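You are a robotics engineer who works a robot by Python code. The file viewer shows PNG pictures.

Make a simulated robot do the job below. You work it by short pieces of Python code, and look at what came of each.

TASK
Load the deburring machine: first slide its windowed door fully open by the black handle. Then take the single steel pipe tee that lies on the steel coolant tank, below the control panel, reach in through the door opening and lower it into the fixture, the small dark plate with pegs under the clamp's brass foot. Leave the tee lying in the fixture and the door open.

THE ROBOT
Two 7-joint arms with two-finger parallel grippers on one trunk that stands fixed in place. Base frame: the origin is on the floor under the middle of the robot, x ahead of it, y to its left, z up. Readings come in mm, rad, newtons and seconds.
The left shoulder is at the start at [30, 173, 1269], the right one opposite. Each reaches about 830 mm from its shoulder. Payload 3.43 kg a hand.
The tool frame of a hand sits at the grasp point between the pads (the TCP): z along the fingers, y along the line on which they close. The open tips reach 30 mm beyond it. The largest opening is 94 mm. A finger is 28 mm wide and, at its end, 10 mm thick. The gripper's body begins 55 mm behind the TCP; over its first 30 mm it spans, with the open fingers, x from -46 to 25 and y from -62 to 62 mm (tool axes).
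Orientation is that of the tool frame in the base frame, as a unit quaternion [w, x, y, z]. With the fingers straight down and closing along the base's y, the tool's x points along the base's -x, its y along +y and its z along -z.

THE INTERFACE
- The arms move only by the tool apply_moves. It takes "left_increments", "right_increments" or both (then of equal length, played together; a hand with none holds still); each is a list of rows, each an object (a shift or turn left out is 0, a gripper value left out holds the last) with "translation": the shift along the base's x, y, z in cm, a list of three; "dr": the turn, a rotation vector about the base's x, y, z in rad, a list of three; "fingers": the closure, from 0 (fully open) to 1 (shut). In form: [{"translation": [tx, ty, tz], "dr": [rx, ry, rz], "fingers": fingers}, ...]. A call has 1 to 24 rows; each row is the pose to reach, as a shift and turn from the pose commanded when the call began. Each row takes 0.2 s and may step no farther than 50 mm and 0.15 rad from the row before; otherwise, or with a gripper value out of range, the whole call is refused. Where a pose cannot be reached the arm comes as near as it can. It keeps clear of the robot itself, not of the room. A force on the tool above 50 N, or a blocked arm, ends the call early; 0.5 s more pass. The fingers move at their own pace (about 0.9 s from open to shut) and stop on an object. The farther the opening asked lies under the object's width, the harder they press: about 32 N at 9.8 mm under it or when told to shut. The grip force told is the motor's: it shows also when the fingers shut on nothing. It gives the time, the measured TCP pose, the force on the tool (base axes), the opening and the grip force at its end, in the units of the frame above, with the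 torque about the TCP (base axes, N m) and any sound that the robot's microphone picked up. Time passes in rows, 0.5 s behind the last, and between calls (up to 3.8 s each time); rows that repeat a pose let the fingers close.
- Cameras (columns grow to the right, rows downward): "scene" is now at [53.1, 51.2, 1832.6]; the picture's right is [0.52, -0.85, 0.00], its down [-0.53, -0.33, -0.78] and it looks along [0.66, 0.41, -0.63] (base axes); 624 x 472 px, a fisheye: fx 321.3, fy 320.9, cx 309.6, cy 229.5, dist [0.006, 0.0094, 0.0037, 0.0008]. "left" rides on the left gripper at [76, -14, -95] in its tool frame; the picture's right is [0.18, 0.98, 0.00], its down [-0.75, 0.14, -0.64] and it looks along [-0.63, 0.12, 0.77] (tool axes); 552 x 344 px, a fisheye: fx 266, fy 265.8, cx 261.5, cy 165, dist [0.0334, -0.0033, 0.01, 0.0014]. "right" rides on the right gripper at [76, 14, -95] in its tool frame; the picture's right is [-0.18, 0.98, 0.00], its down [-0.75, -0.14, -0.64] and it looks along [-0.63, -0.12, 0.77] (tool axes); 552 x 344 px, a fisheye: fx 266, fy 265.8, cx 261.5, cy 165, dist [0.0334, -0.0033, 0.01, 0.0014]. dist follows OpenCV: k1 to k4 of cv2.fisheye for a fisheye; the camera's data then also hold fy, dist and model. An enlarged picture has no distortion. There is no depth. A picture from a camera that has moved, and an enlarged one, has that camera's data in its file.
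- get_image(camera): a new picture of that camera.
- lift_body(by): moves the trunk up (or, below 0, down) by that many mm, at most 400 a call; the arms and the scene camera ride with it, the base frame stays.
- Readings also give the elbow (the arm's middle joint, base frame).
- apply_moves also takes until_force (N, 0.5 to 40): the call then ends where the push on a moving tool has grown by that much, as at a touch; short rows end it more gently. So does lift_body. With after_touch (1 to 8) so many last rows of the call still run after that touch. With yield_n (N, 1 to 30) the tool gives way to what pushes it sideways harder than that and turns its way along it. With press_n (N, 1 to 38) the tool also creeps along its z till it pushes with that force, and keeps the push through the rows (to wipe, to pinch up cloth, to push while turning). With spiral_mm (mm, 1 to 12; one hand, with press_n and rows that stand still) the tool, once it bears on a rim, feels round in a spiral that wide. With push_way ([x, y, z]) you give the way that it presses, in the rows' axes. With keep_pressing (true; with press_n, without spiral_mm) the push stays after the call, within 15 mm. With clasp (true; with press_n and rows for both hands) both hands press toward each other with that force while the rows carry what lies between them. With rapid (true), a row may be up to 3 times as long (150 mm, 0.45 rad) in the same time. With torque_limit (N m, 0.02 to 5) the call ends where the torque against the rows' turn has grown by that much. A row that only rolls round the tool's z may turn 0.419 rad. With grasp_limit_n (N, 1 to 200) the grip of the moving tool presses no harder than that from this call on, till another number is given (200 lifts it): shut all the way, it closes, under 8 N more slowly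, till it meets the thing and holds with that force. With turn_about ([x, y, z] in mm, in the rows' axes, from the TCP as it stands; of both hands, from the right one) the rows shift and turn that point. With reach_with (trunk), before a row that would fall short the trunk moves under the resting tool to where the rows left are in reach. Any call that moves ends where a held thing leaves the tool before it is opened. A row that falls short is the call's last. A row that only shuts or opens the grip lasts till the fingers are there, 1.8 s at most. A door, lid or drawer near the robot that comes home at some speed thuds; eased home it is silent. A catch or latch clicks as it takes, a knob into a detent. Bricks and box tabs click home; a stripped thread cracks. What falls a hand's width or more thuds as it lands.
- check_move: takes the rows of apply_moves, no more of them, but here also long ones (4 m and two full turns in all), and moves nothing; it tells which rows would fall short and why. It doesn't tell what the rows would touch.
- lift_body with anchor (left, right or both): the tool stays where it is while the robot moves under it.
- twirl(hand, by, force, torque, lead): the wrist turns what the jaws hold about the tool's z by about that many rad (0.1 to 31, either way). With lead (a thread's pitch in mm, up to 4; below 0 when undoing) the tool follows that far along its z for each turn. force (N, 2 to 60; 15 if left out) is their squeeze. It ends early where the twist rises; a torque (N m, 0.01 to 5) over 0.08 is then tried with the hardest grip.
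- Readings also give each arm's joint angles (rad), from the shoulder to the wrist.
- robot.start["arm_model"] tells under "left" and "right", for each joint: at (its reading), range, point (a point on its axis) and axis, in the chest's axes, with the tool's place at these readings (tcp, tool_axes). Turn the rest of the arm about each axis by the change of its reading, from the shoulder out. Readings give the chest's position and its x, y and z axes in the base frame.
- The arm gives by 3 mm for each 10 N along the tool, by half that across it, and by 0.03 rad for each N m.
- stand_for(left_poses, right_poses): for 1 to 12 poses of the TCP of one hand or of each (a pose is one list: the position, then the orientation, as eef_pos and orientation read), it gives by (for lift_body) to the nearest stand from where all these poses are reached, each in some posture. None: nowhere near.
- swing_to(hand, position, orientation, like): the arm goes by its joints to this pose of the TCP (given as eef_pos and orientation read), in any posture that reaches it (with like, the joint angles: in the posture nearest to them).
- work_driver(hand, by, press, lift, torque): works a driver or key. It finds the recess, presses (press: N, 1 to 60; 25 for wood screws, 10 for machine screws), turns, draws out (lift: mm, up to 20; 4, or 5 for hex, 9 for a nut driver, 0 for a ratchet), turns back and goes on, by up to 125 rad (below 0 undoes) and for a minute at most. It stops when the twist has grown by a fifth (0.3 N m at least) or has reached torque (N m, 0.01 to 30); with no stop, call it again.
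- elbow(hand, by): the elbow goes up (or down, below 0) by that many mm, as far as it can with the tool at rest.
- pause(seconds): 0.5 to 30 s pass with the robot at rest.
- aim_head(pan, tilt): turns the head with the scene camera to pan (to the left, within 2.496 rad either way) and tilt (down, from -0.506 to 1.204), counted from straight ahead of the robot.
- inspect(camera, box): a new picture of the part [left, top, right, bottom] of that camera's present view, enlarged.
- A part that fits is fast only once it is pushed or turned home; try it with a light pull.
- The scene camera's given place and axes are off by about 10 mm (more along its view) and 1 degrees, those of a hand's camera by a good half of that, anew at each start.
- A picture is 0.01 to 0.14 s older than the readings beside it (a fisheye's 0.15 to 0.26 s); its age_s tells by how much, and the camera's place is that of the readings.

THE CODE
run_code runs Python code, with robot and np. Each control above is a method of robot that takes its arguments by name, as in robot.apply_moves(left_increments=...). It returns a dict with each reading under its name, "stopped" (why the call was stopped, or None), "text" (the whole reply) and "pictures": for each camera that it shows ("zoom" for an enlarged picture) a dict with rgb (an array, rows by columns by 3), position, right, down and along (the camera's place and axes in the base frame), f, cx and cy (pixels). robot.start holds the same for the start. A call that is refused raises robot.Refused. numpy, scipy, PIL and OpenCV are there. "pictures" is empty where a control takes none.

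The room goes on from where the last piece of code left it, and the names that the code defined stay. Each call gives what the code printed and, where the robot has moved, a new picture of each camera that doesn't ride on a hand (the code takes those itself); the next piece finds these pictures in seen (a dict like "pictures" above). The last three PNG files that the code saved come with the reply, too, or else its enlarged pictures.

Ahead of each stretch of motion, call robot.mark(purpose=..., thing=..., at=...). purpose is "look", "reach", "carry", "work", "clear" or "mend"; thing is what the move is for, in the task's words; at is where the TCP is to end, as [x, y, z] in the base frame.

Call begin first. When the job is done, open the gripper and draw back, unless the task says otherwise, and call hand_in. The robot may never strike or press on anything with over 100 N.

Request:
begin()

```text
The code runs in /workdir/runs/start0.
time_s: 0.0
left_eef_pos: [376.4, 173.6, 1451.0]
left_orientation: [0.0, 0.0, 1.0, -0.001]
left_force: [-0.4, 0.1, 0.0]
left_moment: [-0.06, 0.0, 0.0]
left_gripper_width: 93.9
left_gripper_force: 0.1
left_joint angles: [-0.487, 0.126, -0.14, 1.407, -0.314, 1.726, 0.316]
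left_elbow: [97.4, 254.2, 1576.4]
right_eef_pos: [377.2, -173.9, 1203.6]
right_orientation: [0.001, 0.0, 1.0, 0.001]
right_force: [0.7, 0.3, -0.2]
right_moment: [-0.03, 0.01, -0.03]
right_gripper_width: 93.9
right_gripper_force: 0.1
right_joint angles: [-0.141, 0.225, -0.005, 2.086, -0.436, 0.929, 0.419]
right_elbow: [136.0, -259.7, 1559.8]
trunk travel left (down, up): [-386.0, 24.0]
chest position: [-0.4, 0.6, 1268.9]
chest axes: [[1.0, 0.0, 0.0], [0.0, 1.0, 0.0], [0.0, 0.0, 1.0]]
head pan, tilt: [0.553, 0.675]
at 0 s; pictures: scene
```

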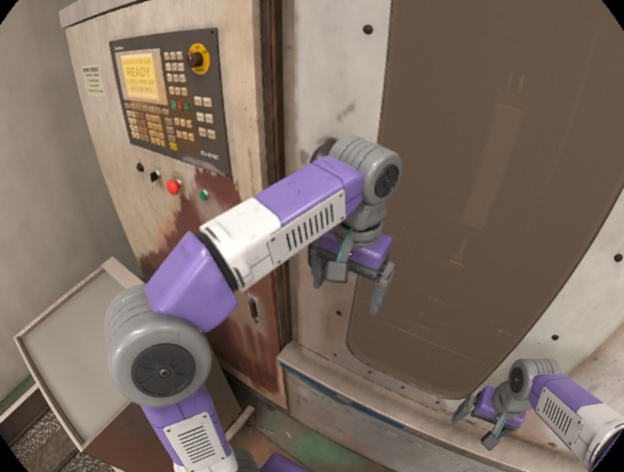

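```python
from PIL import Image
import json
print(robot.start.keys())
print(robot.start["arm_model"])
print(robot.start["text"])
def save(p,name,scale=1):
    im=Image.fromarray(p['rgb'])
    if scale!=1: im=im.resize((int(im.width*scale),int(im.height*scale)),Image.LANCZOS)
    im.save(name)
P={}
for c in ['scene','left','right']:
    r=robot.get_image(camera=c); p=r['pictures'][c]; P[c+'0']=p
    print({k:v for k,v in p.items() if k!='rgb'})
    save(p,c+'0.png',2)
```

```text
dict_keys(['stopped', 'text', 'time_s', 'left_eef_pos', 'left_orientation', 'left_force', 'left_moment', 'left_gripper_width', 'left_gripper_force', 'left_joint angles', 'left_elbow', 'right_eef_pos', 'right_orientation', 'right_force', 'right_moment', 'right_gripper_width', 'right_gripper_force', 'right_joint angles', 'right_elbow', 'trunk travel left (down, up)', 'chest position', 'chest axes', 'head pan, tilt', 'pictures', 'arm_model'])
{'left': {'at': [-0.48625, 0.12584, -0.1398, 1.40621, -0.31486, 1.72578, 0.31556], 'range': [[-2.25147, 2.25147], [-1.46608, 2.05949], [-2.56563, 2.56563], [0.03491, 2.56563], [-2.86234, 2.86234], [-2.00713, 2.00713], [-3.00197, 3.00197]], 'point': [[30.0, 119.2, -148.5], [30.0, 173.4, 0.0], [40.7, 201.0, 92.1], [98.9, 252.6, 306.9], [186.8, 235.5, 354.9], [376.9, 173.5, 386.2], [376.9, 173.5, 316.2]], 'axis': [[0.0, 0.3429, 0.9394], [0.4673, 0.8305, -0.3032], [-0.111, -0.2851, -0.9521], [0.3405, 0.8891, -0.3059], [-0.9392, 0.3066, -0.1544], [0.3103, 0.9506, 0.0], [-0.0001, 0.0, 1.0]], 'slides': [False, False, False, False, False, False, False], 'tcp': [376.9, 173.5, 181.2], 'tool_axes': [[-1.0, -0.0001, -0.0001], [-0.0001, 1.0, 0.0], [0.0001, 0.0, -1.0]]}, 'right': {'at': [-0.14207, 0.2255, -0.00489, 2.08619, -0.43686, 0.92782, 0.41888], 'range': [[-2.25147,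 2.25147], [-1.46608, 2.05949], [-2.56563, 2.56563], [0.03491, 2.56563], [-2.86234, 2.86234], [-2.00713, 2.00713], [-3.00197, 3.00197]], 'point': [[30.0, -119.2, -148.5], [30.0, -173.4, 0.0], [51.4, -202.9, 89.6], [135.6, -264.4, 292.9], [229.0, -239.3, 261.5], [376.9, -173.4, 140.1], [376.9, -173.4, 70.1]], 'axis': [[0.0, 0.3429, -0.9394], [-0.1416, 0.9299, 0.3394], [0.2213, -0.3045, 0.9265], [-0.1368, 0.9309, 0.3386], [0.7311, 0.3256, -0.5996], [-0.4069, 0.9135, 0.0], [0.0, 0.0, -1.0]], 'slides': [False, False, False, False, False, False, False], 'tcp': [376.9, -173.4, -64.9], 'tool_axes': [[-1.0, -0.0001, 0.0], [-0.0001, 1.0, 0.0], [0.0, 0.0, -1.0]]}}
time_s: 0.0
left_eef_pos: [376.4, 173.6, 1451.0]
left_orientation: [0.0, 0.0, 1.0, -0.001]
left_force: [-0.4, 0.1, 0.0]
left_moment: [-0.06, 0.0, 0.0]
left_gripper_width: 93.9
left_gripper_force: 0.1
left_joint angles: [-0.487, 0.126, -0.14, 1.407, -0.314, 1.726, 0.316]
left_elbow: [97.4, 254.2, 1576.4]
right_eef_pos: [377.2, -173.9, 1203.6]
right_orientation: [0.001, 0.0, 1.0, 0.001]
right_force: [0.7, 0.3, -0.2]
right_moment: [-0.03, 0.01, -0.03]
right_gripper_width: 93.9
right_gripper_force: 0.1
right_joint angles: [-0.141, 0.225, -0.005, 2.086, -0.436, 0.929, 0.419]
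right_elbow: [136.0, -259.7, 1559.8]
trunk travel left (down, up): [-386.0, 24.0]
chest position: [-0.4, 0.6, 1268.9]
chest axes: [[1.0, 0.0, 0.0], [0.0, 1.0, 0.0], [0.0, 0.0, 1.0]]
head pan, tilt: [0.553, 0.675]
{'position': array([  53.1,   51.2, 1832.6]), 'right': array([ 0.5248, -0.8512,  0.    ]), 'down': array([-0.5325, -0.3283, -0.7802]), 'along': array([ 0.6641,  0.4094, -0.6256]), 'f': 321.3, 'cx': 309.6, 'cy': 229.5, 'fy': 320.9, 'dist': array([0.006 , 0.0094, 0.0037, 0.0008]), 'model': 'fisheye', 'age_s': 0.152}
{'position': array([ 301.2,  159.5, 1544. ]), 'right': array([-1.850e-01,  9.828e-01,  2.000e-04]), 'down': array([0.7542, 0.1418, 0.6411]), 'along': array([ 0.63  ,  0.1188, -0.7674]), 'f': 266.0, 'cx': 261.5, 'cy': 165.0, 'fy': 265.8, 'dist': array([ 0.0334, -0.0033,  0.01  ,  0.0014]), 'model': 'fisheye', 'age_s': 0.181}
{'position': array([ 300.1, -159.1, 1299.3]), 'right': array([ 1.830e-01,  9.831e-01, -5.000e-04]), 'down': array([ 0.754 , -0.14  ,  0.6417]), 'along': array([ 0.6308, -0.1179, -0.7669]), 'f': 266.0, 'cx': 261.5, 'cy': 165.0, 'fy': 265.8, 'dist': array([ 0.0334, -0.0033,  0.01  ,  0.0014]), 'model': 'fisheye', 'age_s': 0.196}
at 0 s; pictures: scene0.png, left0.png, right0.png
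```

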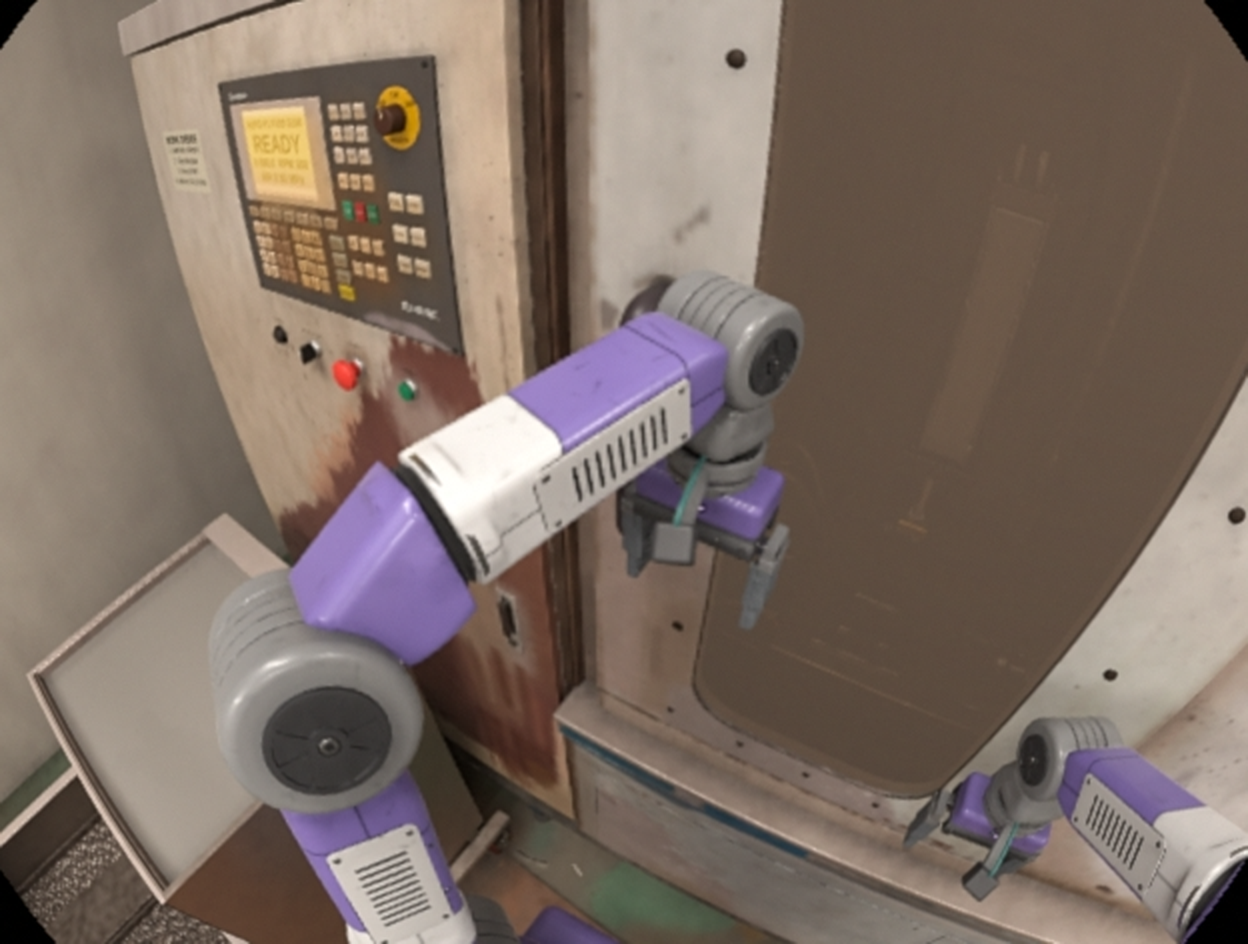

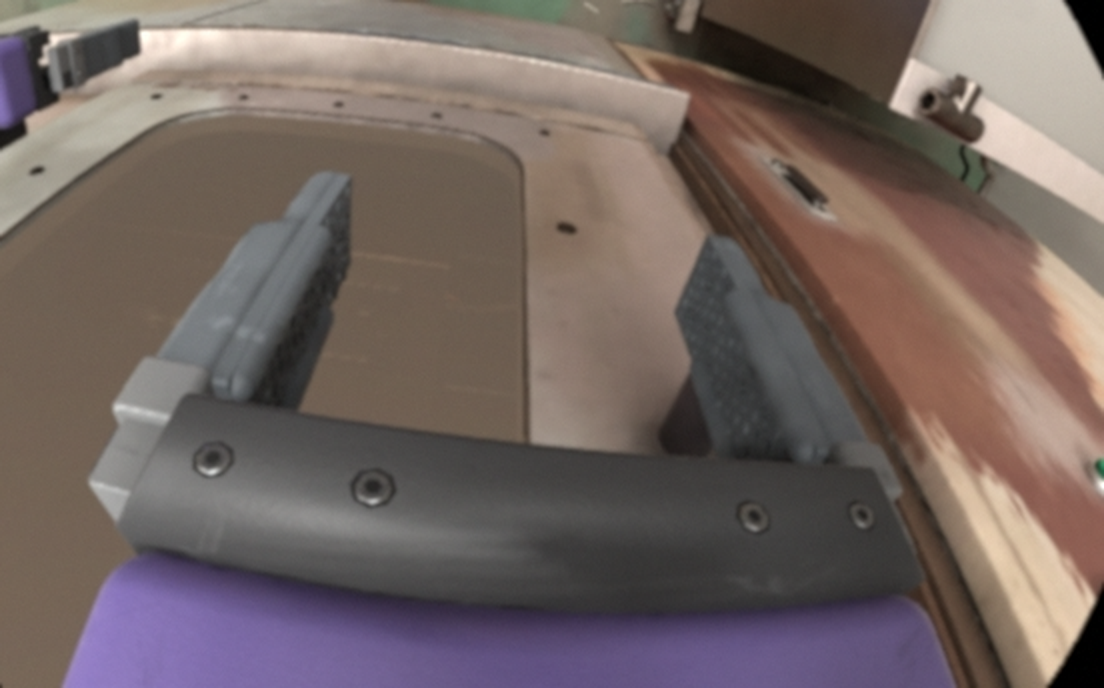

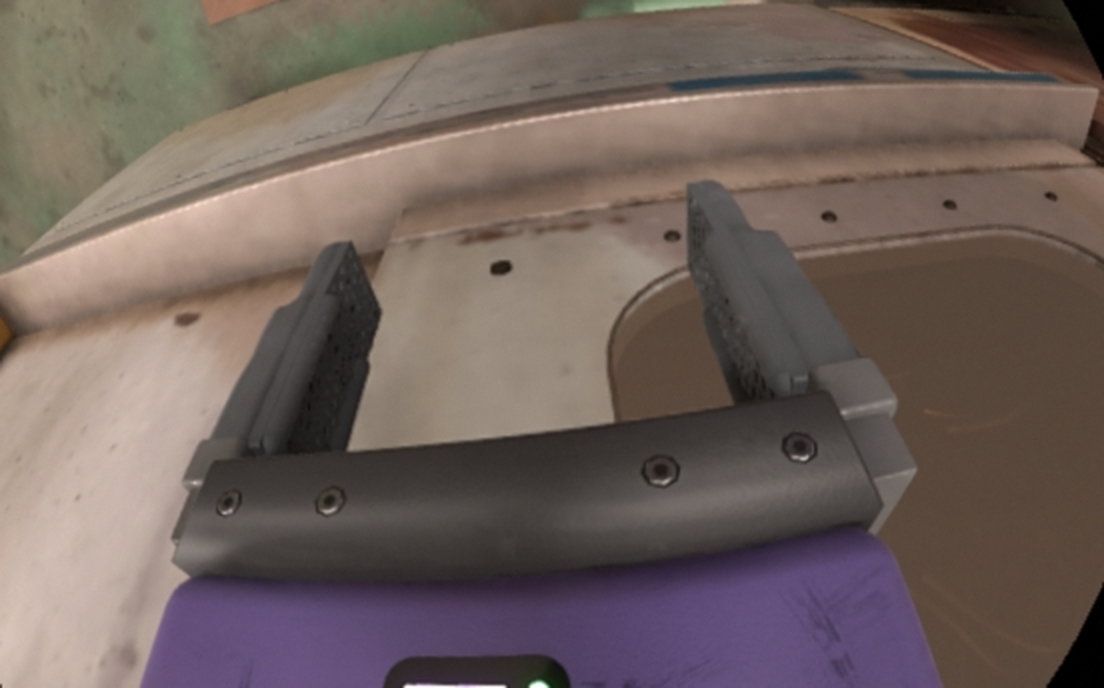

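```python
import cv2
from scipy.spatial.transform import Rotation as Rot
def ray(p,u,v):
    if p.get('model')=='fisheye' and p.get('dist') is not None:
        K=np.array([[p['f'],0,p['cx']],[0,p['fy'],p['cy']],[0,0,1.]])
        x=(u-p['cx'])/p['f']; y=(v-p['cy'])/p['fy']; td=np.hypot(x,y); k=p['dist']; t=td
        for _ in range(30):
            t=t-(t*(1+k[0]*t**2+k[1]*t**4+k[2]*t**6+k[3]*t**8)-td)/(1+3*k[0]*t**2+5*k[1]*t**4+7*k[2]*t**6+9*k[3]*t**8)
        s=np.sin(t)/max(td,1e-9); d=np.array([x*s,y*s,np.cos(t)])
    else:
        d=np.array([(u-p['cx'])/p['f'],(v-p['cy'])/p.get('fy',p['f']),1.])
    d=d[0]*np.array(p['right'])+d[1]*np.array(p['down'])+d[2]*np.array(p['along'])
    return np.array(p['position'],float),d/np.linalg.norm(d)
def proj(p,X):
    d=np.array(X,float)-p['position']; x=d@p['right']; y=d@p['down']; z=d@p['along']
    if p.get('model')=='fisheye' and p.get('dist') is not None:
        r=np.hypot(x,y); t=np.arctan2(r,z); k=p['dist']; td=t*(1+k[0]*t**2+k[1]*t**4+k[2]*t**6+k[3]*t**8)
        return np.array([p['cx']+p['f']*td*x/r,p['cy']+p['fy']*td*y/r])
    return np.array([p['cx']+p['f']*x/z,p['cy']+p.get('fy',p['f'])*y/z])
def tri(rays):
    A=np.zeros((3,3));b=np.zeros(3)
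    for o,d in rays:
        M=np.eye(3)-np.outer(d,d);A+=M;b+=M@o
    X=np.linalg.solve(A,b)
    return X.round(1),[round(float(np.linalg.norm(np.cross(X-o,d))),1) for o,d in rays]
def hit(r,ax,val):
    o,d=r; return (o+d*(val-o[ax])/d[ax]).round(1)
S,L,R=P['scene0'],P['left0'],P['right0']
h=lambda p,u,v: ray(p,(u+.5)/2-.5,(v+.5)/2-.5)
print(tri([h(S,678,626),h(L,566,228)]))
print(tri([h(S,670,709),h(L,544,132)]))
print(tri([h(S,739,744),h(L,436,116),h(R,1050,196)]))
print(tri([h(S,806,775),h(L,339,104),h(R,949,204)]))
print(tri([h(S,875,805),h(L,244,97),h(R,828,216)]))
print(tri([h(L,156,97),h(R,672,236)]))
print('ledge corner',tri([h(S,556,716),h(L,689,92),h(R,1096,88)]))
def zoom(c,box,name):
    r=robot.inspect(camera=c,box=box); p=r['pictures']['zoom']; P[name]=p; save(p,name+'.png'); print(name,p['rgb'].shape,{k:v for k,v in p.items() if k!='rgb'}); return p
zoom('left',[435,15,515,85],'z1');zoom('scene',[280,110,400,300],'z2');zoom('scene',[400,200,560,380],'z3')
```

```text
(array([ 450.8,  217.2, 1255.1]), [2.9, 2.9])
(array([ 452.6,  212.5, 1066.1]), [5.4, 5.4])
(array([ 433.1,  112.2, 1099.7]), [3.3, 12.3, 9.7])
(array([ 429.7,   25. , 1105.5]), [7.7, 13.5, 10.7])
(array([ 421.8,  -59.4, 1121.5]), [14.3, 17.3, 14.0])
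(array([ 420. , -126.4, 1136. ]), [17.1, 17.1])
ledge corner (array([417.2, 389.7, 913.5]), [7.8, 6.3, 1.7])
z1 (552, 552, 3) {'position': array([ 301.2,  159.5, 1544. ]), 'right': array([-1.850e-01,  9.828e-01,  2.000e-04]), 'down': array([0.7542, 0.1418, 0.6411]), 'along': array([ 0.63  ,  0.1188, -0.7674]), 'f': 740.5, 'cx': -573.8, 'cy': 741.4, 'age_s': 0.181}
z2 (624, 624, 3) {'position': array([  53.1,   51.2, 1832.6]), 'right': array([ 0.5248, -0.8512,  0.    ]), 'down': array([-0.5325, -0.3283, -0.7802]), 'along': array([ 0.6641,  0.4094, -0.6256]), 'f': 989.9, 'cx': 209.9, 'cy': 397.0, 'age_s': 0.152}
z3 (624, 624, 3) {'position': array([  53.1,   51.2, 1832.6]), 'right': array([ 0.5248, -0.8512,  0.    ]), 'down': array([-0.5325, -0.3283, -0.7802]), 'along': array([ 0.6641,  0.4094, -0.6256]), 'f': 795.0, 'cx': -230.3, 'cy': 100.8, 'age_s': 0.152}
at 0 s; pictures: z1.png, z2.png, z3.png
```

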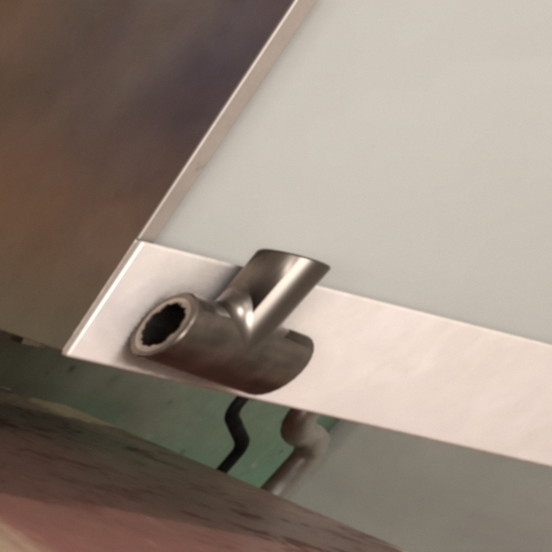

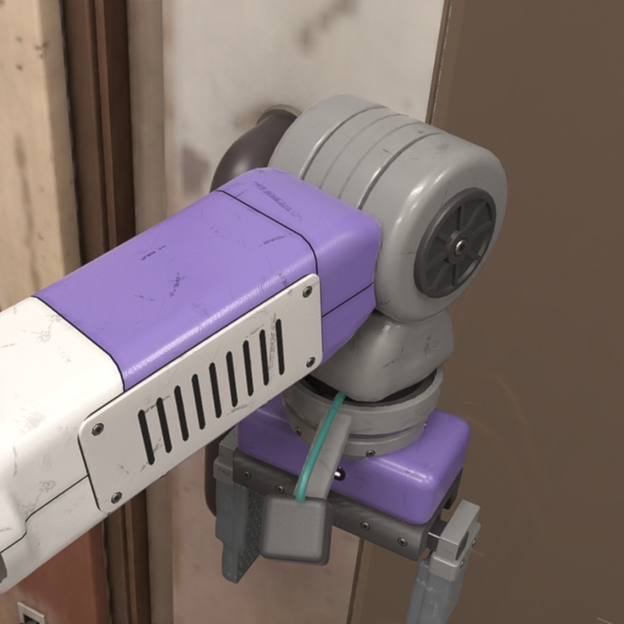

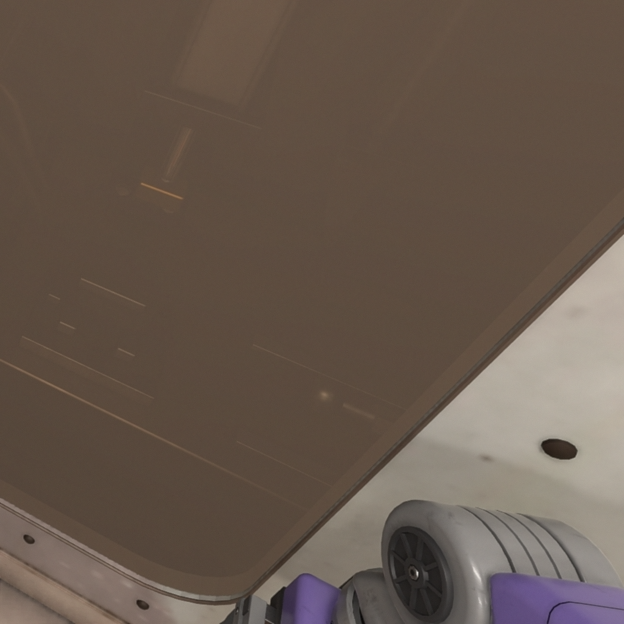

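```python
print(tri([h(S,670,709),h(L,544,132),h(R,1050,196)]))
print(tri([h(S,739,744),h(L,436,116),h(R,949,204)]))
print(tri([h(S,806,775),h(L,339,104),h(R,828,216)]))
print(tri([h(S,875,805),h(L,244,97),h(R,672,236)]))
print(tri([h(L,156,97),h(R,500,267)]))
print(tri([h(L,37,170),h(S,1110,674)]))
print('tank corner?',tri([h(S,500,815),h(L,688,28)]))
for x in [400,420,440,460,480]:
    print(x,'handle top mount',hit(ray(P['z2'],278,115),0,x),'bar left top',hit(ray(P['z2'],212,190),0,x),'bar low',hit(ray(P['z2'],206,490),0,x),'L low',hit(h(L,690,378),0,x),hit(h(L,662,435),0,x))
for z in [800,850,900,950,1000]:
    print(z,'tee',hit(ray(P['z1'],235,340),2,z),'corner',hit(ray(P['z1'],65,353),2,z),hit(ray(P['z1'],138,240),2,z),'S corners',hit(h(S,224,515),2,z),hit(h(S,30,672),2,z),hit(h(S,163,900),2,z))
zoom('scene',[60,50,130,110],'z1');zoom('left',[300,150,400,250],'z4')
```

```text
(array([ 470.8,  218.9, 1021.8]), [7.5, 6.6, 1.3])
(array([ 470.1,  109.1, 1022.6]), [7.6, 6.4, 1.7])
(array([ 469. ,    7.7, 1024. ]), [6.8, 5.2, 2.1])
(array([ 467.3,  -97. , 1027.9]), [7.9, 5.1, 3.3])
(array([ 467.2, -205.1, 1038.7]), [2.6, 2.6])
(array([ 490. , -205.5, 1303.9]), [68.5, 68.5])
tank corner? (array([380.9, 600.5, 194.9]), [14.1, 14.1])
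400 handle top mount [ 400.   232.1 1668.4] bar left top [ 400.   263.9 1626. ] bar low [ 400.   267.7 1436.4] L low [ 400.   228.9 1434.6] [ 400.   215.  1458.2]
420 handle top mount [ 420.   242.6 1658.9] bar left top [ 420.   276.2 1614.1] bar low [ 420.   280.2 1413.6] L low [ 420.   243.  1412.5] [ 420.   226.2 1440.8]
440 handle top mount [ 440.   253.  1649.4] bar left top [ 440.   288.5 1602.2] bar low [ 440.   292.6 1390.8] L low [ 440.   257.  1390.4] [ 440.   237.5 1423.4]
460 handle top mount [ 460.   263.4 1640. ] bar left top [ 460.   300.7 1590.3] bar low [ 460.   305.1 1367.9] L low [ 460.   271.1 1368.2] [ 460.   248.7 1406. ]
480 handle top mount [ 480.   273.9 1630.5] bar left top [ 480.   313.  1578.4] bar low [ 480.   317.6 1345.1] L low [ 480.   285.2 1346.1] [ 480.   259.9 1388.7]
800 tee [314. 904. 800.] corner [351.6 761.1 800. ] [265.  758.7 800. ] S corners [ 406.7 1487.6  800. ] [-253.4 1484.4  800. ] [-258.9  758.4  800. ]
850 tee [313.1 853.9 850. ] corner [348.3 720.6 850. ] [267.4 718.4 850. ] S corners [ 389.6 1418.   850. ] [-238.5 1415.   850. ] [-243.8  724.2  850. ]
900 tee [312.2 803.9 900. ] corner [344.9 680.2 900. ] [269.8 678.2 900. ] S corners [ 372.5 1348.5  900. ] [-223.7 1345.6  900. ] [-228.7  689.9  900. ]
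950 tee [311.4 753.9 950. ] corner [341.5 639.8 950. ] [272.3 637.9 950. ] S corners [ 355.4 1278.9  950. ] [-208.9 1276.2  950. ] [-213.6  655.7  950. ]
1000 tee [ 310.5  703.8 1000. ] corner [ 338.1  599.4 1000. ] [ 274.7  597.6 1000. ] S corners [ 338.3 1209.4 1000. ] [-194.  1206.8 1000. ] [-198.5  621.4 1000. ]
z1 (624, 624, 3) {'position': array([  53.1,   51.2, 1832.6]), 'right': array([ 0.5248, -0.8512,  0.    ]), 'down': array([-0.5325, -0.3283, -0.7802]), 'along': array([ 0.6641,  0.4094, -0.6256]), 'f': 1358.6, 'cx': 1516.7, 'cy': 1155.3, 'age_s': 0.152}
z4 (552, 552, 3) {'position': array([ 301.2,  159.5, 1544. ]), 'right': array([-1.850e-01,  9.828e-01,  2.000e-04]), 'down': array([0.7542, 0.1418, 0.6411]), 'along': array([ 0.63  ,  0.1188, -0.7674]), 'f': 1250.0, 'cx': -182.4, 'cy': 88.8, 'age_s': 0.181}
at 0 s; pictures: z1.png, z4.png
```

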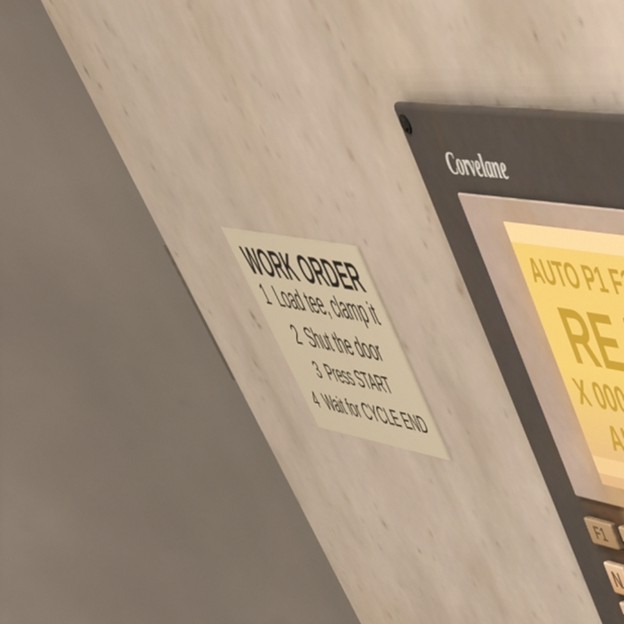

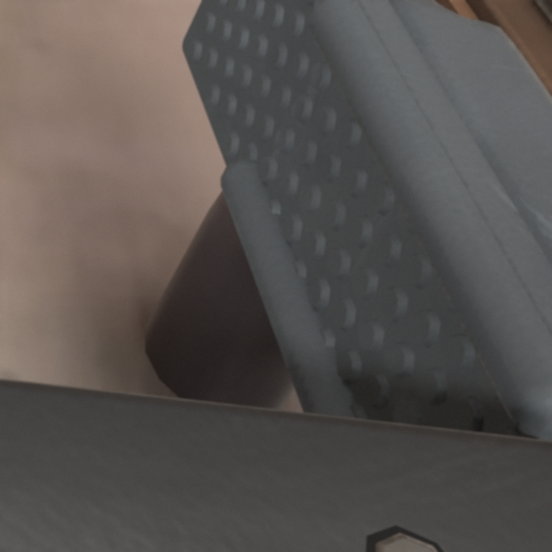

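```python
from scipy.spatial.transform import Slerp, RotationSpline
from scipy.interpolate import PchipInterpolator, CubicSpline
from scipy.optimize import least_squares
AM=robot.start['arm_model']
def q2R(q): return Rot.from_quat([q[1],q[2],q[3],q[0]])
def R2q(R): x=R.as_quat(); return [float(x[3]),float(x[0]),float(x[1]),float(x[2])]
def fk(hand,q,chest=(0,0,1269)):
    m=AM[hand]; Rm=np.eye(3); t=np.zeros(3); pts=[]
    for i in range(7):
        p=np.array(m['point'][i]); a=np.array(m['axis'][i]); a=a/np.linalg.norm(a)
        pts.append(Rm@p+t)
        Ri=Rot.from_rotvec(a*(q[i]-m['at'][i])).as_matrix()
        t=t+Rm@(p-Ri@p); Rm=Rm@Ri
    c=np.array(chest)
    return Rm@np.array(m['tcp'])+t+c, Rot.from_matrix(Rm@np.array(m['tool_axes']).T), np.array(pts)+c
def ik(hand,pos,R,q0,chest=(0,0,1269),w=2.0):
    rg=np.array(AM[hand]['range']); q0=np.clip(q0,rg[:,0]+1e-3,rg[:,1]-1e-3)
    def f(q):
        p,r,_=fk(hand,q,chest); return np.r_[p-pos,300*(r*R.inv()).as_rotvec(),w*(q-q0)]
    s=least_squares(f,q0,bounds=(rg[:,0],rg[:,1])); return s.x,np.linalg.norm(s.fun[:6])
DOWN=q2R([0,0,1,0])
def ori(yaw=0,pitch=0,roll=0):
    # pitch: 0 down, 90 = level, along the heading yaw
    return Rot.from_euler('z',yaw,degrees=True)*Rot.from_euler('y',-pitch,degrees=True)*DOWN*Rot.from_euler('z',roll,degrees=True)
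last=dict(robot.start)
CMD={'left':(np.array([376.9,173.5,1450.2]),DOWN),'right':(np.array([376.9,-173.4,1204.]),DOWN)}
def meas(hand): return np.array(last[hand+'_eef_pos']),q2R(last[hand+'_orientation'])
def path(hand,wps,n=None,step=40,rstep=0.12,ease=True,start=None):
    p0,R0=start or CMD[hand]
    ps=[p0]+[np.array(w[0],float) for w in wps]; Rs=[R0]+[w[1] for w in wps]
    d=[0]
    for i in range(1,len(ps)):
        d.append(d[-1]+max(np.linalg.norm(ps[i]-ps[i-1])/step,(Rs[i]*Rs[i-1].inv()).magnitude()/rstep,1e-3))
    if n is None: n=max(2,int(np.ceil(d[-1]))+(2 if ease else 0))
    v=np.ones(n)
    if ease and n>=5: v[0]=v[-1]=0.4; v[1]=v[-2]=0.8
    s=np.clip(np.cumsum(v)/v.sum()*d[-1],0,d[-1])
    pi=PchipInterpolator(d,np.array(ps)); sl=Slerp(d,Rot.concatenate(Rs))
    return [(pi(x),sl(x)) for x in s]
def rows(hand,poses,fingers=None):
    p0,R0=CMD[hand]; out=[]
    for i,(p,R_) in enumerate(poses):
        r={'translation':[float(x) for x in (p-p0)/10],'dr':[float(x) for x in (R_*R0.inv()).as_rotvec()]}
        if fingers is not None: r['fingers']=float(fingers[i] if hasattr(fingers,'__len__') else fingers)
        out.append(r)
    return out
def maxstep(hand,poses):
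    a=[CMD[hand]]+poses
    return max(np.linalg.norm(a[i+1][0]-a[i][0]) for i in range(len(poses))),max((a[i+1][1]*a[i][1].inv()).magnitude() for i in range(len(poses)))
def sim(hand,poses,q=None,every=2,chest=None):
    q=np.array(last[hand+'_joint angles']) if q is None else q
    chest=chest or last['chest position']
    for i,(p,R_) in enumerate(poses):
        q,e=ik(hand,p,R_,q,chest); pts=fk(hand,q,chest)[2]
        if i%every==0 or i==len(poses)-1: print(i,p.round(),q.round(2),'err',round(e,1),'elb',pts[3].round(),'wr',pts[5].round())
    return q
for e in [0.035,0.3,2.56]:
    pts=fk('left',[0,0,0,e,0,0,0])[2]; print(e,np.linalg.norm(pts[5]-pts[1]))
pl=path('left',[((305,200,1445),ori(5)),((270,340,1390),ori(35,5)),((250,580,1200),ori(75,20))],n=24)
pr=path('right',[((345,-140,1270),ori(5,25)),((335,20,1430),ori(15,70)),((335,255,1490),ori(10,90))],n=24)
print(maxstep('left',pl),maxstep('right',pr))
sim('left',pl);q=sim('right',pr)
sim('right',[(np.array([415.,y,1490]),ori(10,90)) for y in range(268,-400,-50)],q,1)
print(robot.check_move(left_increments=rows('left',pl),right_increments=rows('right',pr))['text'])
```

```text
0.035 621.1616431961576
0.3 623.6705828992809
2.56 246.9151005525265
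(np.float64(27.321565588720585), 0.0750598694570123) (np.float64(32.34020443441857), 0.08821543784076953)
0 [ 365.  176. 1450.] [-0.49  0.09 -0.14  1.45 -0.32  1.72  0.34] err 0.0 elb [  88.  259. 1577.] wr [ 365.  176. 1655.]
2 [ 318.  191. 1447.] [-0.51 -0.07 -0.12  1.62 -0.33  1.72  0.43] err 0.0 elb [  43.  282. 1574.] wr [ 318.  191. 1652.]
4 [ 296.  216. 1441.] [-0.49 -0.17 -0.13  1.71 -0.36  1.71  0.5 ] err 0.0 elb [  15.  297. 1569.] wr [ 293.  215. 1646.]
6 [ 284.  254. 1427.] [-0.43 -0.25 -0.17  1.78 -0.41  1.67  0.56] err 0.0 elb [  -9.  307. 1562.] wr [ 277.  250. 1632.]
8 [ 276.  298. 1409.] [-0.37 -0.31 -0.24  1.83 -0.46  1.61  0.59] err 0.0 elb [ -29.  313. 1556.] wr [ 264.  292. 1614.]
10 [ 270.  341. 1389.] [-0.31 -0.35 -0.32  1.87 -0.51  1.53  0.61] err 0.0 elb [ -41.  314. 1553.] wr [ 255.  331. 1594.]
12 [ 265.  381. 1367.] [-0.26 -0.36 -0.39  1.91 -0.57  1.43  0.63] err 0.0 elb [ -49.  314. 1551.] wr [ 247.  361. 1570.]
14 [ 260.  420. 1341.] [-0.2  -0.36 -0.48  1.95 -0.63  1.31  0.66] err 0.0 elb [ -49.  312. 1552.] wr [ 240.  391. 1543.]
16 [ 256.  459. 1312.] [-0.15 -0.32 -0.58  1.97 -0.67  1.17  0.68] err 0.0 elb [ -41.  311. 1554.] wr [ 235.  420. 1512.]
18 [ 253.  498. 1279.] [-0.11 -0.25 -0.7   1.98 -0.68  1.    0.71] err 0.0 elb [ -21.  310. 1559.] wr [ 231.  450. 1477.]
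20 [ 251.  537. 1243.] [-0.06 -0.12 -0.84  1.97 -0.63  0.8   0.71] err 0.0 elb [  16.  310. 1563.] wr [ 230.  480. 1439.]
22 [ 250.  572. 1208.] [ 0.04  0.05 -0.92  1.94 -0.46  0.6   0.64] err 0.0 elb [  68.  312. 1560.] wr [ 231.  506. 1401.]
23 [ 250.  580. 1200.] [ 0.07  0.1  -0.92  1.92 -0.41  0.56  0.61] err 0.0 elb [  80.  313. 1557.] wr [ 232.  512. 1393.]
0 [ 374. -172. 1209.] [-0.15  0.19 -0.    2.12 -0.45  0.9   0.43] err 0.0 elb [ 125. -266. 1565.] wr [ 367. -172. 1414.]
2 [ 359. -163. 1231.] [-0.19  0.05  0.03  2.24 -0.53  0.8   0.5 ] err 0.0 elb [  79. -273. 1573.] wr [ 321. -165. 1432.]
4 [ 348. -148. 1258.] [-0.23 -0.09  0.08  2.35 -0.62  0.71  0.62] err 0.0 elb [  34. -280. 1575.] wr [ 275. -153. 1449.]
6 [ 343. -128. 1289.] [-0.26 -0.2   0.16  2.41 -0.72  0.64  0.74] err 0.0 elb [-1.000e+00 -2.860e+02  1.572e+03] wr [ 239. -140. 1465.]
8 [ 340.  -99. 1327.] [-0.28 -0.28  0.27  2.43 -0.81  0.6   0.89] err 0.0 elb [ -26. -288. 1567.] wr [ 208. -121. 1483.]
10 [ 337.  -63. 1367.] [-0.27 -0.31  0.42  2.42 -0.97  0.57  1.1 ] err 0.0 elb [ -39. -285. 1565.] wr [ 182.  -94. 1498.]
12 [ 336.  -22. 1404.] [-0.24 -0.29  0.6   2.4  -1.21  0.57  1.39] err 0.0 elb [ -38. -277. 1568.] wr [ 162.  -63. 1505.]
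14 [ 335.   21. 1430.] [-0.24 -0.2   0.75  2.38 -1.54  0.68  1.74] err 0.0 elb [ -13. -269. 1576.] wr [ 149.  -29. 1500.]
16 [ 335.   69. 1450.] [-0.31  0.01  0.86  2.28 -1.67  0.97  1.86] err 0.0 elb [  48. -251. 1583.] wr [ 143.   22. 1503.]
18 [ 335.  123. 1467.] [-0.48  0.26  0.86  2.14 -1.79  1.25  1.9 ] err 0.0 elb [ 111. -209. 1581.] wr [ 138.   79. 1504.]
20 [ 335.  183. 1481.] [-0.66  0.49  0.8   1.96 -1.92  1.45  1.9 ] err 0.0 elb [ 151. -148. 1569.] wr [ 135.  143. 1500.]
22 [ 335.  242. 1489.] [-0.81  0.67  0.73  1.76 -2.03  1.55  1.87] err 0.0 elb [ 165.  -87. 1551.] wr [ 133.  205. 1492.]
23 [ 335.  255. 1490.] [-0.84  0.72  0.71  1.7  -2.06  1.57  1.86] err 0.0 elb [ 167.  -73. 1546.] wr [ 133.  219. 1490.]
0 [ 415.  268. 1490.] [-0.77  0.8   0.65  1.53 -2.15  1.4   1.8 ] err 0.0 elb [ 195.  -65. 1526.] wr [ 213.  232. 1490.]
1 [ 415.  218. 1490.] [-0.67  0.66  0.67  1.73 -2.13  1.38  1.87] err 0.0 elb [ 188. -111. 1545.] wr [ 213.  182. 1490.]
2 [ 415.  168. 1490.] [-0.57  0.51  0.68  1.9  -2.12  1.32  1.93] err 0.0 elb [ 170. -156. 1561.] wr [ 213.  132. 1490.]
3 [ 415.  118. 1490.] [-0.47  0.35  0.68  2.05 -2.11  1.22  1.99] err 0.0 elb [ 142. -197. 1572.] wr [ 213.   82. 1490.]
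4 [ 415.   68. 1490.] [-0.37  0.18  0.65  2.17 -2.12  1.09  2.05] err 0.0 elb [ 102. -231. 1580.] wr [ 213.   32. 1490.]
5 [ 415.   18. 1490.] [-0.3   0.01  0.58  2.27 -2.17  0.92  2.11] err 0.0 elb [  56. -256. 1581.] wr [ 213.  -18. 1490.]
6 [ 415.  -32. 1490.] [-0.25 -0.14  0.47  2.35 -2.27  0.75  2.2 ] err 0.0 elb [  12. -272. 1577.] wr [ 213.  -68. 1490.]
7 [ 415.  -82. 1490.] [-0.24 -0.26  0.31  2.4  -2.44  0.6   2.3 ] err 0.0 elb [ -23. -284. 1569.] wr [ 213. -118. 1490.]
8 [ 415. -132. 1490.] [-0.29 -0.36  0.1   2.42 -2.65  0.47  2.4 ] err 0.0 elb [ -48. -299. 1558.] wr [ 213. -168. 1490.]
9 [ 415. -182. 1490.] [-0.4  -0.43 -0.16  2.4  -2.86  0.36  2.47] err 0.0 elb [ -63. -321. 1542.] wr [ 213. -218. 1490.]
10 [ 415. -232. 1490.] [-0.62 -0.53 -0.45  2.36 -2.86  0.27  2.31] err 0.0 elb [ -71. -359. 1514.] wr [ 213. -268. 1490.]
11 [ 415. -282. 1490.] [-0.72 -0.62 -0.63  2.29 -2.86  0.16  2.17] err 0.0 elb [ -79. -385. 1489.] wr [ 213. -318. 1490.]
12 [ 415. -332. 1490.] [-0.78 -0.68 -0.76  2.19 -2.86  0.03  2.07] err 0.0 elb [ -84. -401. 1469.] wr [ 213. -368. 1490.]
13 [ 415. -382. 1490.] [-0.82 -0.72 -0.87  2.07 -2.86 -0.11  1.99] err 0.0 elb [ -85. -413. 1455.] wr [ 213. -418. 1490.]
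every row is in reach
at 0 s; pictures: scene
```

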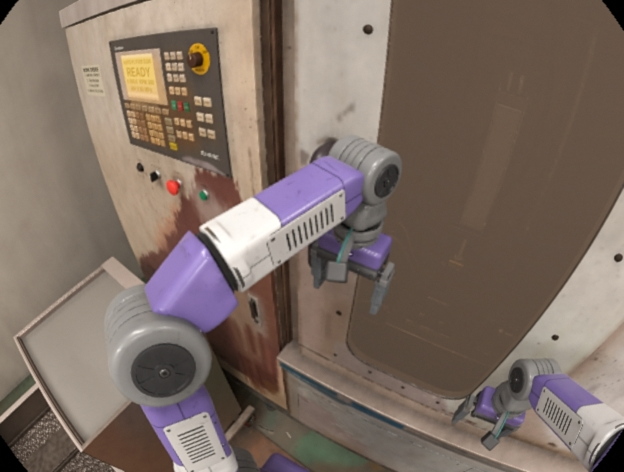

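```python
def go(left=None,right=None,lf=None,rf=None,quiet=False,**kw):
    global last
    a={}
    if left is not None: a['left_increments']=rows('left',left,lf)
    if right is not None: a['right_increments']=rows('right',right,rf)
    r=robot.apply_moves(**a,**kw); last.update(r)
    for hand,ps in (('left',left),('right',right)):
        if ps is not None:
            m=meas(hand)
            if r['stopped'] or np.linalg.norm(m[0]-ps[-1][0])>4 or 'yield_n' in kw or 'press_n' in kw: CMD[hand]=m
            else: CMD[hand]=ps[-1]
    if not quiet: print(r['text'])
    return r
def pic(c,name,scale=2):
    p=robot.get_image(camera=c)['pictures'][c]; P[name]=p; save(p,name+'.png',scale); return p
pl=path('left',[((305,200,1445),ori(5)),((268,340,1390),ori(35,5)),((250,630,1160),ori(78,25))],n=21); pl+= [pl[-1]]*3
pr=path('right',[((345,-140,1270),ori(5,25)),((338,20,1420),ori(15,70)),((352,252,1475),ori(12,90))],n=24)
print(maxstep('left',pl),maxstep('right',pr))
t=robot.check_move(left_increments=rows('left',pl),right_increments=rows('right',pr))['text'];print(t)
if t.startswith('every row'):
    robot.mark(purpose='reach',thing="the door's black handle",at=[352,252,1475])
    r=go(pl,pr,rf=np.linspace(0,0.28,24))
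    pic('left','left1');pic('right','right1');pic('scene','scene1')
```

```text
(np.float64(35.26821817718563), 0.09653541066311555) (np.float64(32.27116816523021), 0.08772020943226758)
every row is in reach
time_s: 5.3
left_eef_pos: [249.9, 631.1, 1158.6]
left_orientation: [0.169, -0.614, 0.759, 0.136]
left_force: [0.1, 0.0, 0.6]
left_moment: [-0.02, -0.05, 0.0]
left_gripper_width: 93.9
left_gripper_force: 0.1
left_joint angles: [0.302, 0.3, -0.857, 1.843, -0.138, 0.365, 0.407]
left_elbow: [134.9, 333.2, 1528.7]
right_eef_pos: [351.9, 252.5, 1474.8]
right_orientation: [0.704, -0.074, 0.703, 0.071]
right_force: [-0.2, 0.0, 0.5]
right_moment: [0.01, 0.02, 0.01]
right_gripper_width: 68.8
right_gripper_force: 0.1
right_joint angles: [-0.77, 0.728, 0.735, 1.754, -2.119, 1.531, 1.894]
right_elbow: [179.4, -80.7, 1539.4]
left joints allow a turn about the tool's z of: [3.84, -0.175]
right joints allow a turn about the tool's z of: [1.571, -5.061]
trunk travel left (down, up): [-386.0, 24.0]
chest position: [-0.4, 0.7, 1268.9]
chest axes: [[1.0, 0.0, 0.0], [0.0, 1.0, 0.0], [0.0, 0.0, 1.0]]
head pan, tilt: [0.553, 0.675]
at 5 s; pictures: scene, left1.png, right1.png, scene1.png
```

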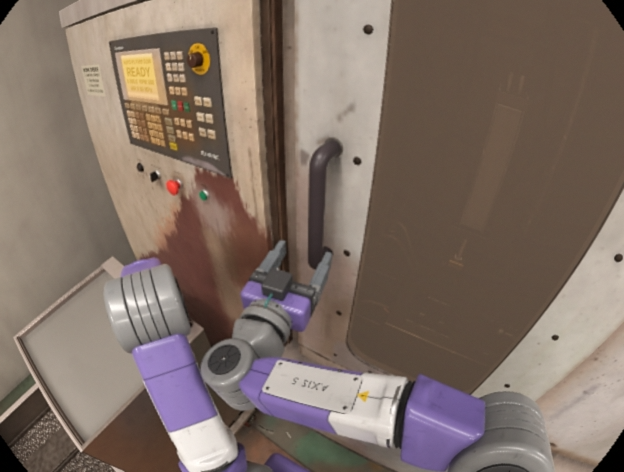

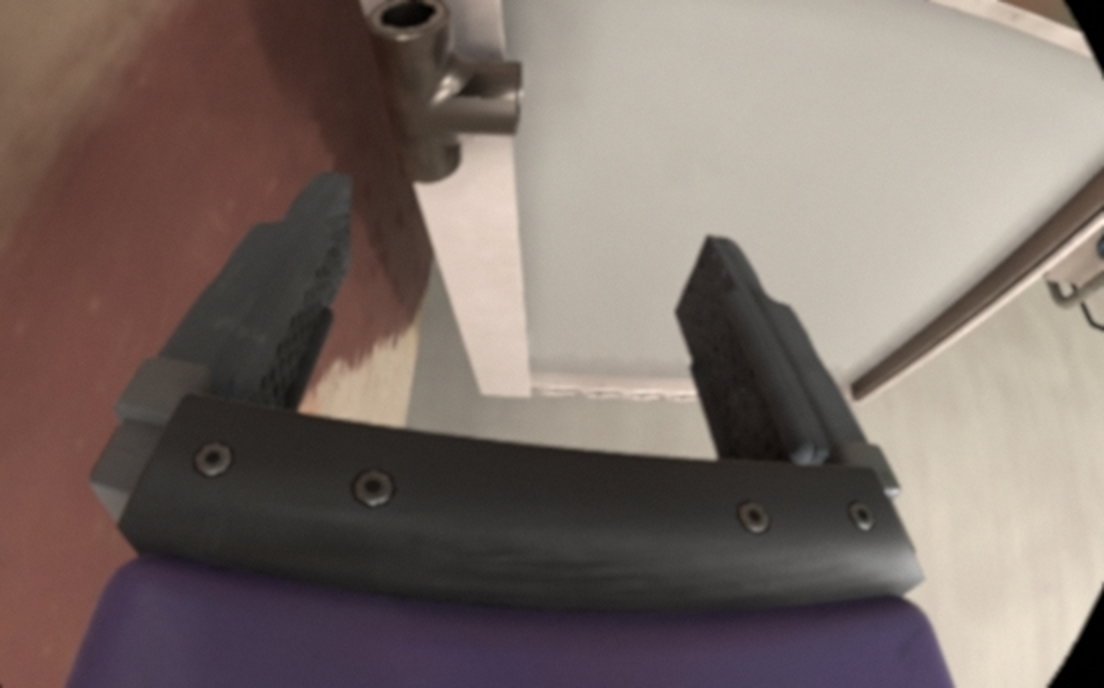

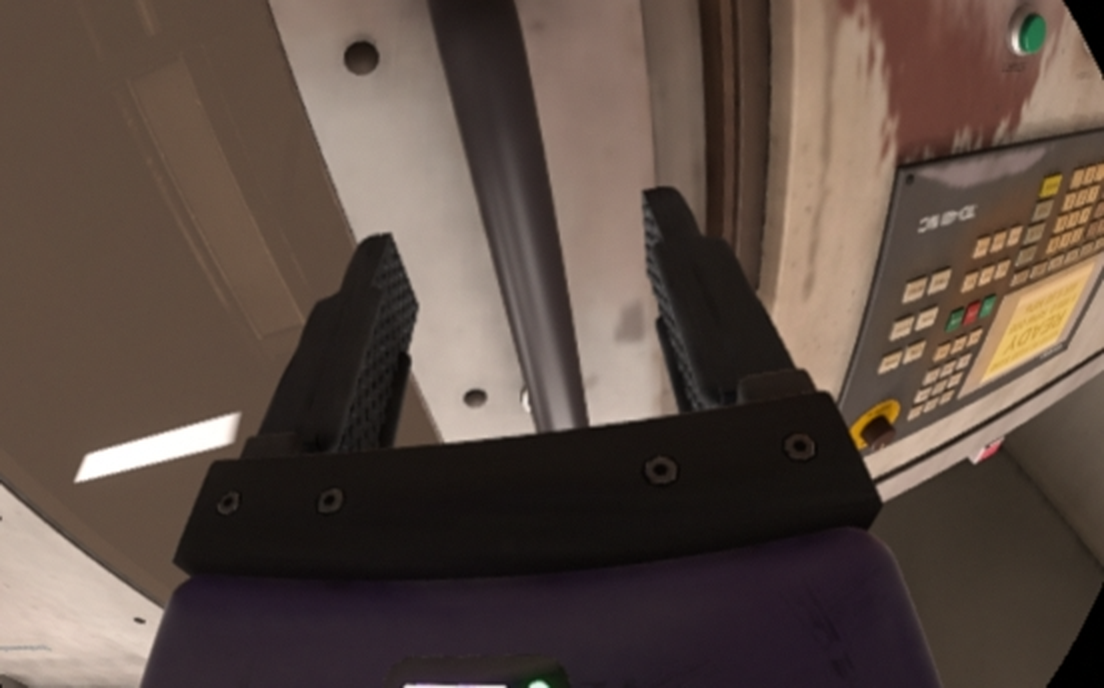

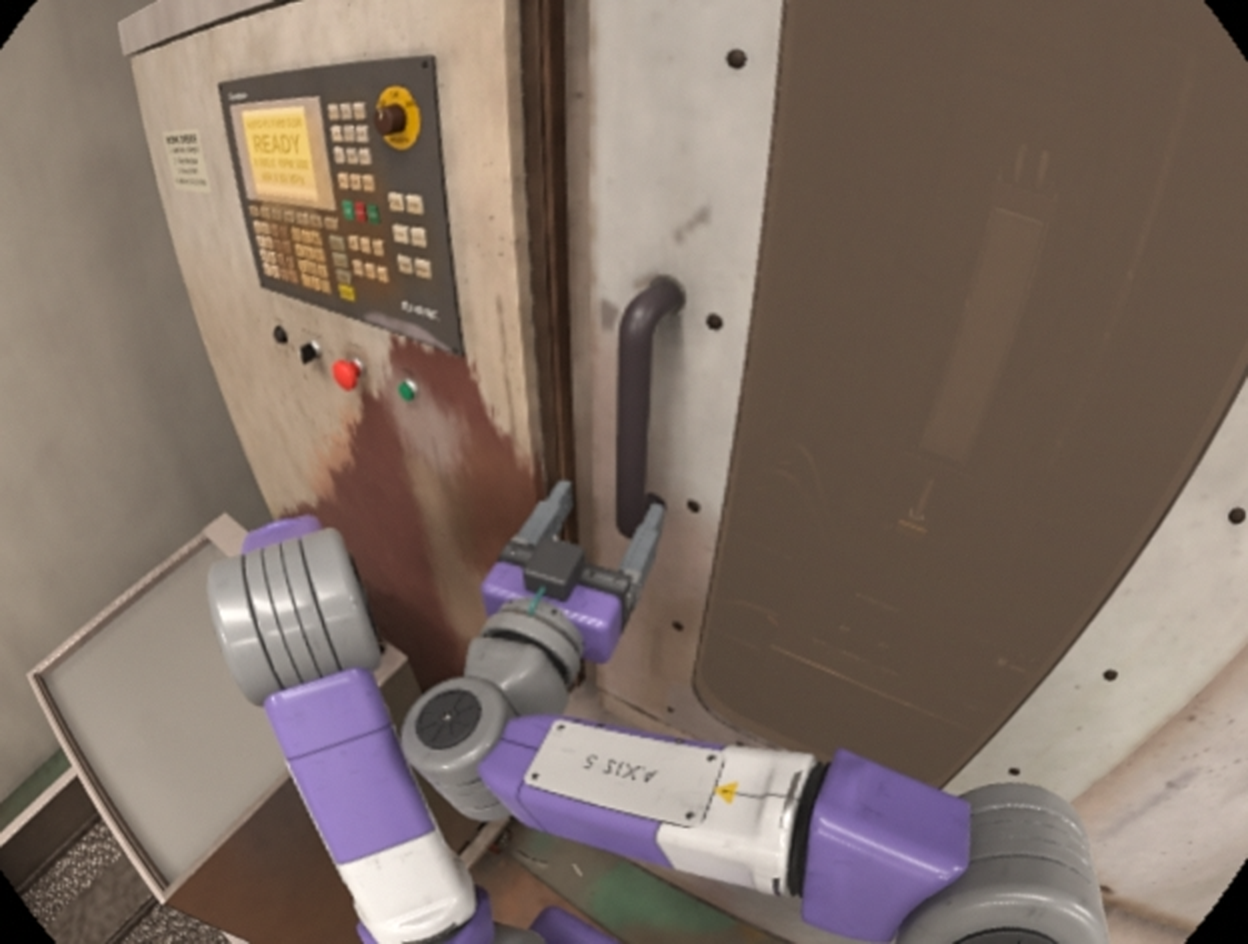

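```python
S1,L1,R1=P['scene1'],P['left1'],P['right1']
print('screws',tri([h(S1,693,506),h(R1,361,57)]),tri([h(S1,714,321),h(R1,475,398)]))
print('green',tri([h(S1,406,391),h(R1,1034,33)]))
def az(r): return np.degrees(np.arctan2(r[1][1],r[1][0]))
print(R1['position'])
for a,b in [((432,10),(516,10)),((476,200),(552,200)),((533,400),(586,400))]: print(az(h(R1,*a)),az(h(R1,*b)))
for a,b in [((619,360),(652,360)),((617,480),(646,480))]: print(az(h(S1,*a)),az(h(S1,*b)))
def x2(o1,a1,o2,a2):
    d1=np.array([np.cos(np.radians(a1)),np.sin(np.radians(a1))]);d2=np.array([np.cos(np.radians(a2)),np.sin(np.radians(a2))])
    t=np.linalg.solve(np.c_[d1,-d2],np.array(o2[:2])-o1[:2]);return o1[:2]+t[0]*d1,t
aR=(az(h(R1,476,200))+az(h(R1,552,200)))/2; aS=(az(h(S1,617,480))+az(h(S1,646,480)))/2
print(x2(R1['position'],aR,S1['position'],aS))
print('tee end',tri([h(L,928,100),h(L1,409,16)]))
print('tank corner',tri([h(L,890,105),h(S1,407,657)]),tri([h(S1,224,515),h(L1,480,394)]),tri([h(S1,30,672),h(L1,858,404)]))
zoom('left',[170,0,280,110],'zt1')
```

```text
screws (array([ 466. ,  223.7, 1420.9]), [1.2, 1.2]) (array([ 471.5,  222.8, 1612. ]), [0.8, 0.8])
green (array([ 447.7,  588.2, 1441.7]), [1.8, 1.8])
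[ 255.3  245.9 1396.6]
1.8237133700152444 10.055376627789498
1.4009159608010568 10.13737117635356
2.136649321993057 10.350754189029013
31.724627541336417 28.347758517144715
31.96946226202683 28.568136887575225
(array([413.88825214, 261.9225236 ]), array([159.39559272, 417.85425447]))
tee end (array([ 311.2,  642.2, 1009. ]), [2.0, 2.0])
tank corner (array([340.1, 623.6, 980.1]), [8.8, 8.8]) (array([ 350.9, 1247.8,  973. ]), [3.3, 3.3]) (array([-203. , 1217.3,  982. ]), [10.2, 10.2])
zt1 (552, 552, 3) {'position': array([ 241.8,  523.6, 1212.7]), 'right': array([-0.9959,  0.0409, -0.0813]), 'down': array([-0.0557,  0.4323,  0.9001]), 'along': array([ 0.072 ,  0.9008, -0.4282]), 'f': 1053.6, 'cx': 448.2, 'cy': 772.8, 'age_s': 0.208}
at 5 s; pictures: zt1.png
```

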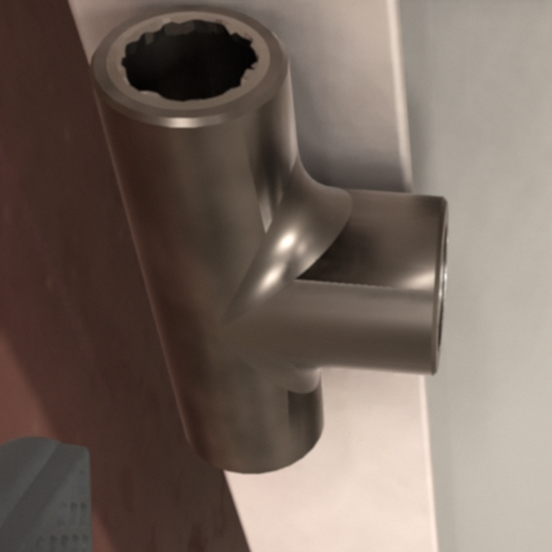

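```python
print('door right edge',hit(h(R,385,250),0,468),hit(h(R,403,210),0,455),'orange',[hit(h(R,5,335),0,x) for x in (450,470,490)], 'ledge',hit(h(R,0,272),0,417),hit(h(R,400,148),0,417))
robot.mark(purpose='reach',thing="the door's black handle",at=[414,263,1475])
pr=path('right',[((414,263,1475),ori(12,90))],n=5); pr+=[pr[-1]]
r=go(right=pr,rf=[0.28]*5+[1])
pic('right','right2')
```

```text
door right edge [ 468. -289.  986.] [ 455.  -277.6  954.3] orange [array([ 450. , -726.9, 1006.5]), array([ 470. , -802.7,  967.4]), array([ 490. , -878.4,  928.3])] ledge [ 417.  -836.7  901.8] [ 417.  -274.1  926.1]
time_s: 7.6
left_eef_pos: [249.9, 630.6, 1159.0]
left_orientation: [0.169, -0.614, 0.759, 0.136]
left_force: [-0.1, -0.5, 0.0]
left_moment: [-0.02, 0.01, 0.01]
left_gripper_width: 93.9
left_gripper_force: 0.0
left_joint angles: [0.302, 0.3, -0.857, 1.843, -0.138, 0.365, 0.407]
left_elbow: [134.9, 333.2, 1528.7]
right_eef_pos: [414.6, 261.9, 1476.0]
right_orientation: [0.703, -0.072, 0.703, 0.072]
right_force: [-1.6, -2.9, -0.4]
right_moment: [0.09, -0.01, -0.01]
right_gripper_width: 28.9
right_gripper_force: 31.8
right_joint angles: [-0.721, 0.789, 0.681, 1.611, -2.187, 1.4, 1.841]
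right_elbow: [203.7, -75.6, 1526.5]
right joints allow a turn about the tool's z of: [1.745, -5.061]
trunk travel left (down, up): [-386.0, 24.0]
chest position: [0.2, -0.5, 1268.4]
chest axes: [[1.0, 0.0, 0.0001], [0.0, 1.0, 0.0005], [-0.0001, -0.0005, 1.0]]
head pan, tilt: [0.553, 0.675]
at 8 s; pictures: scene, right2.png
```

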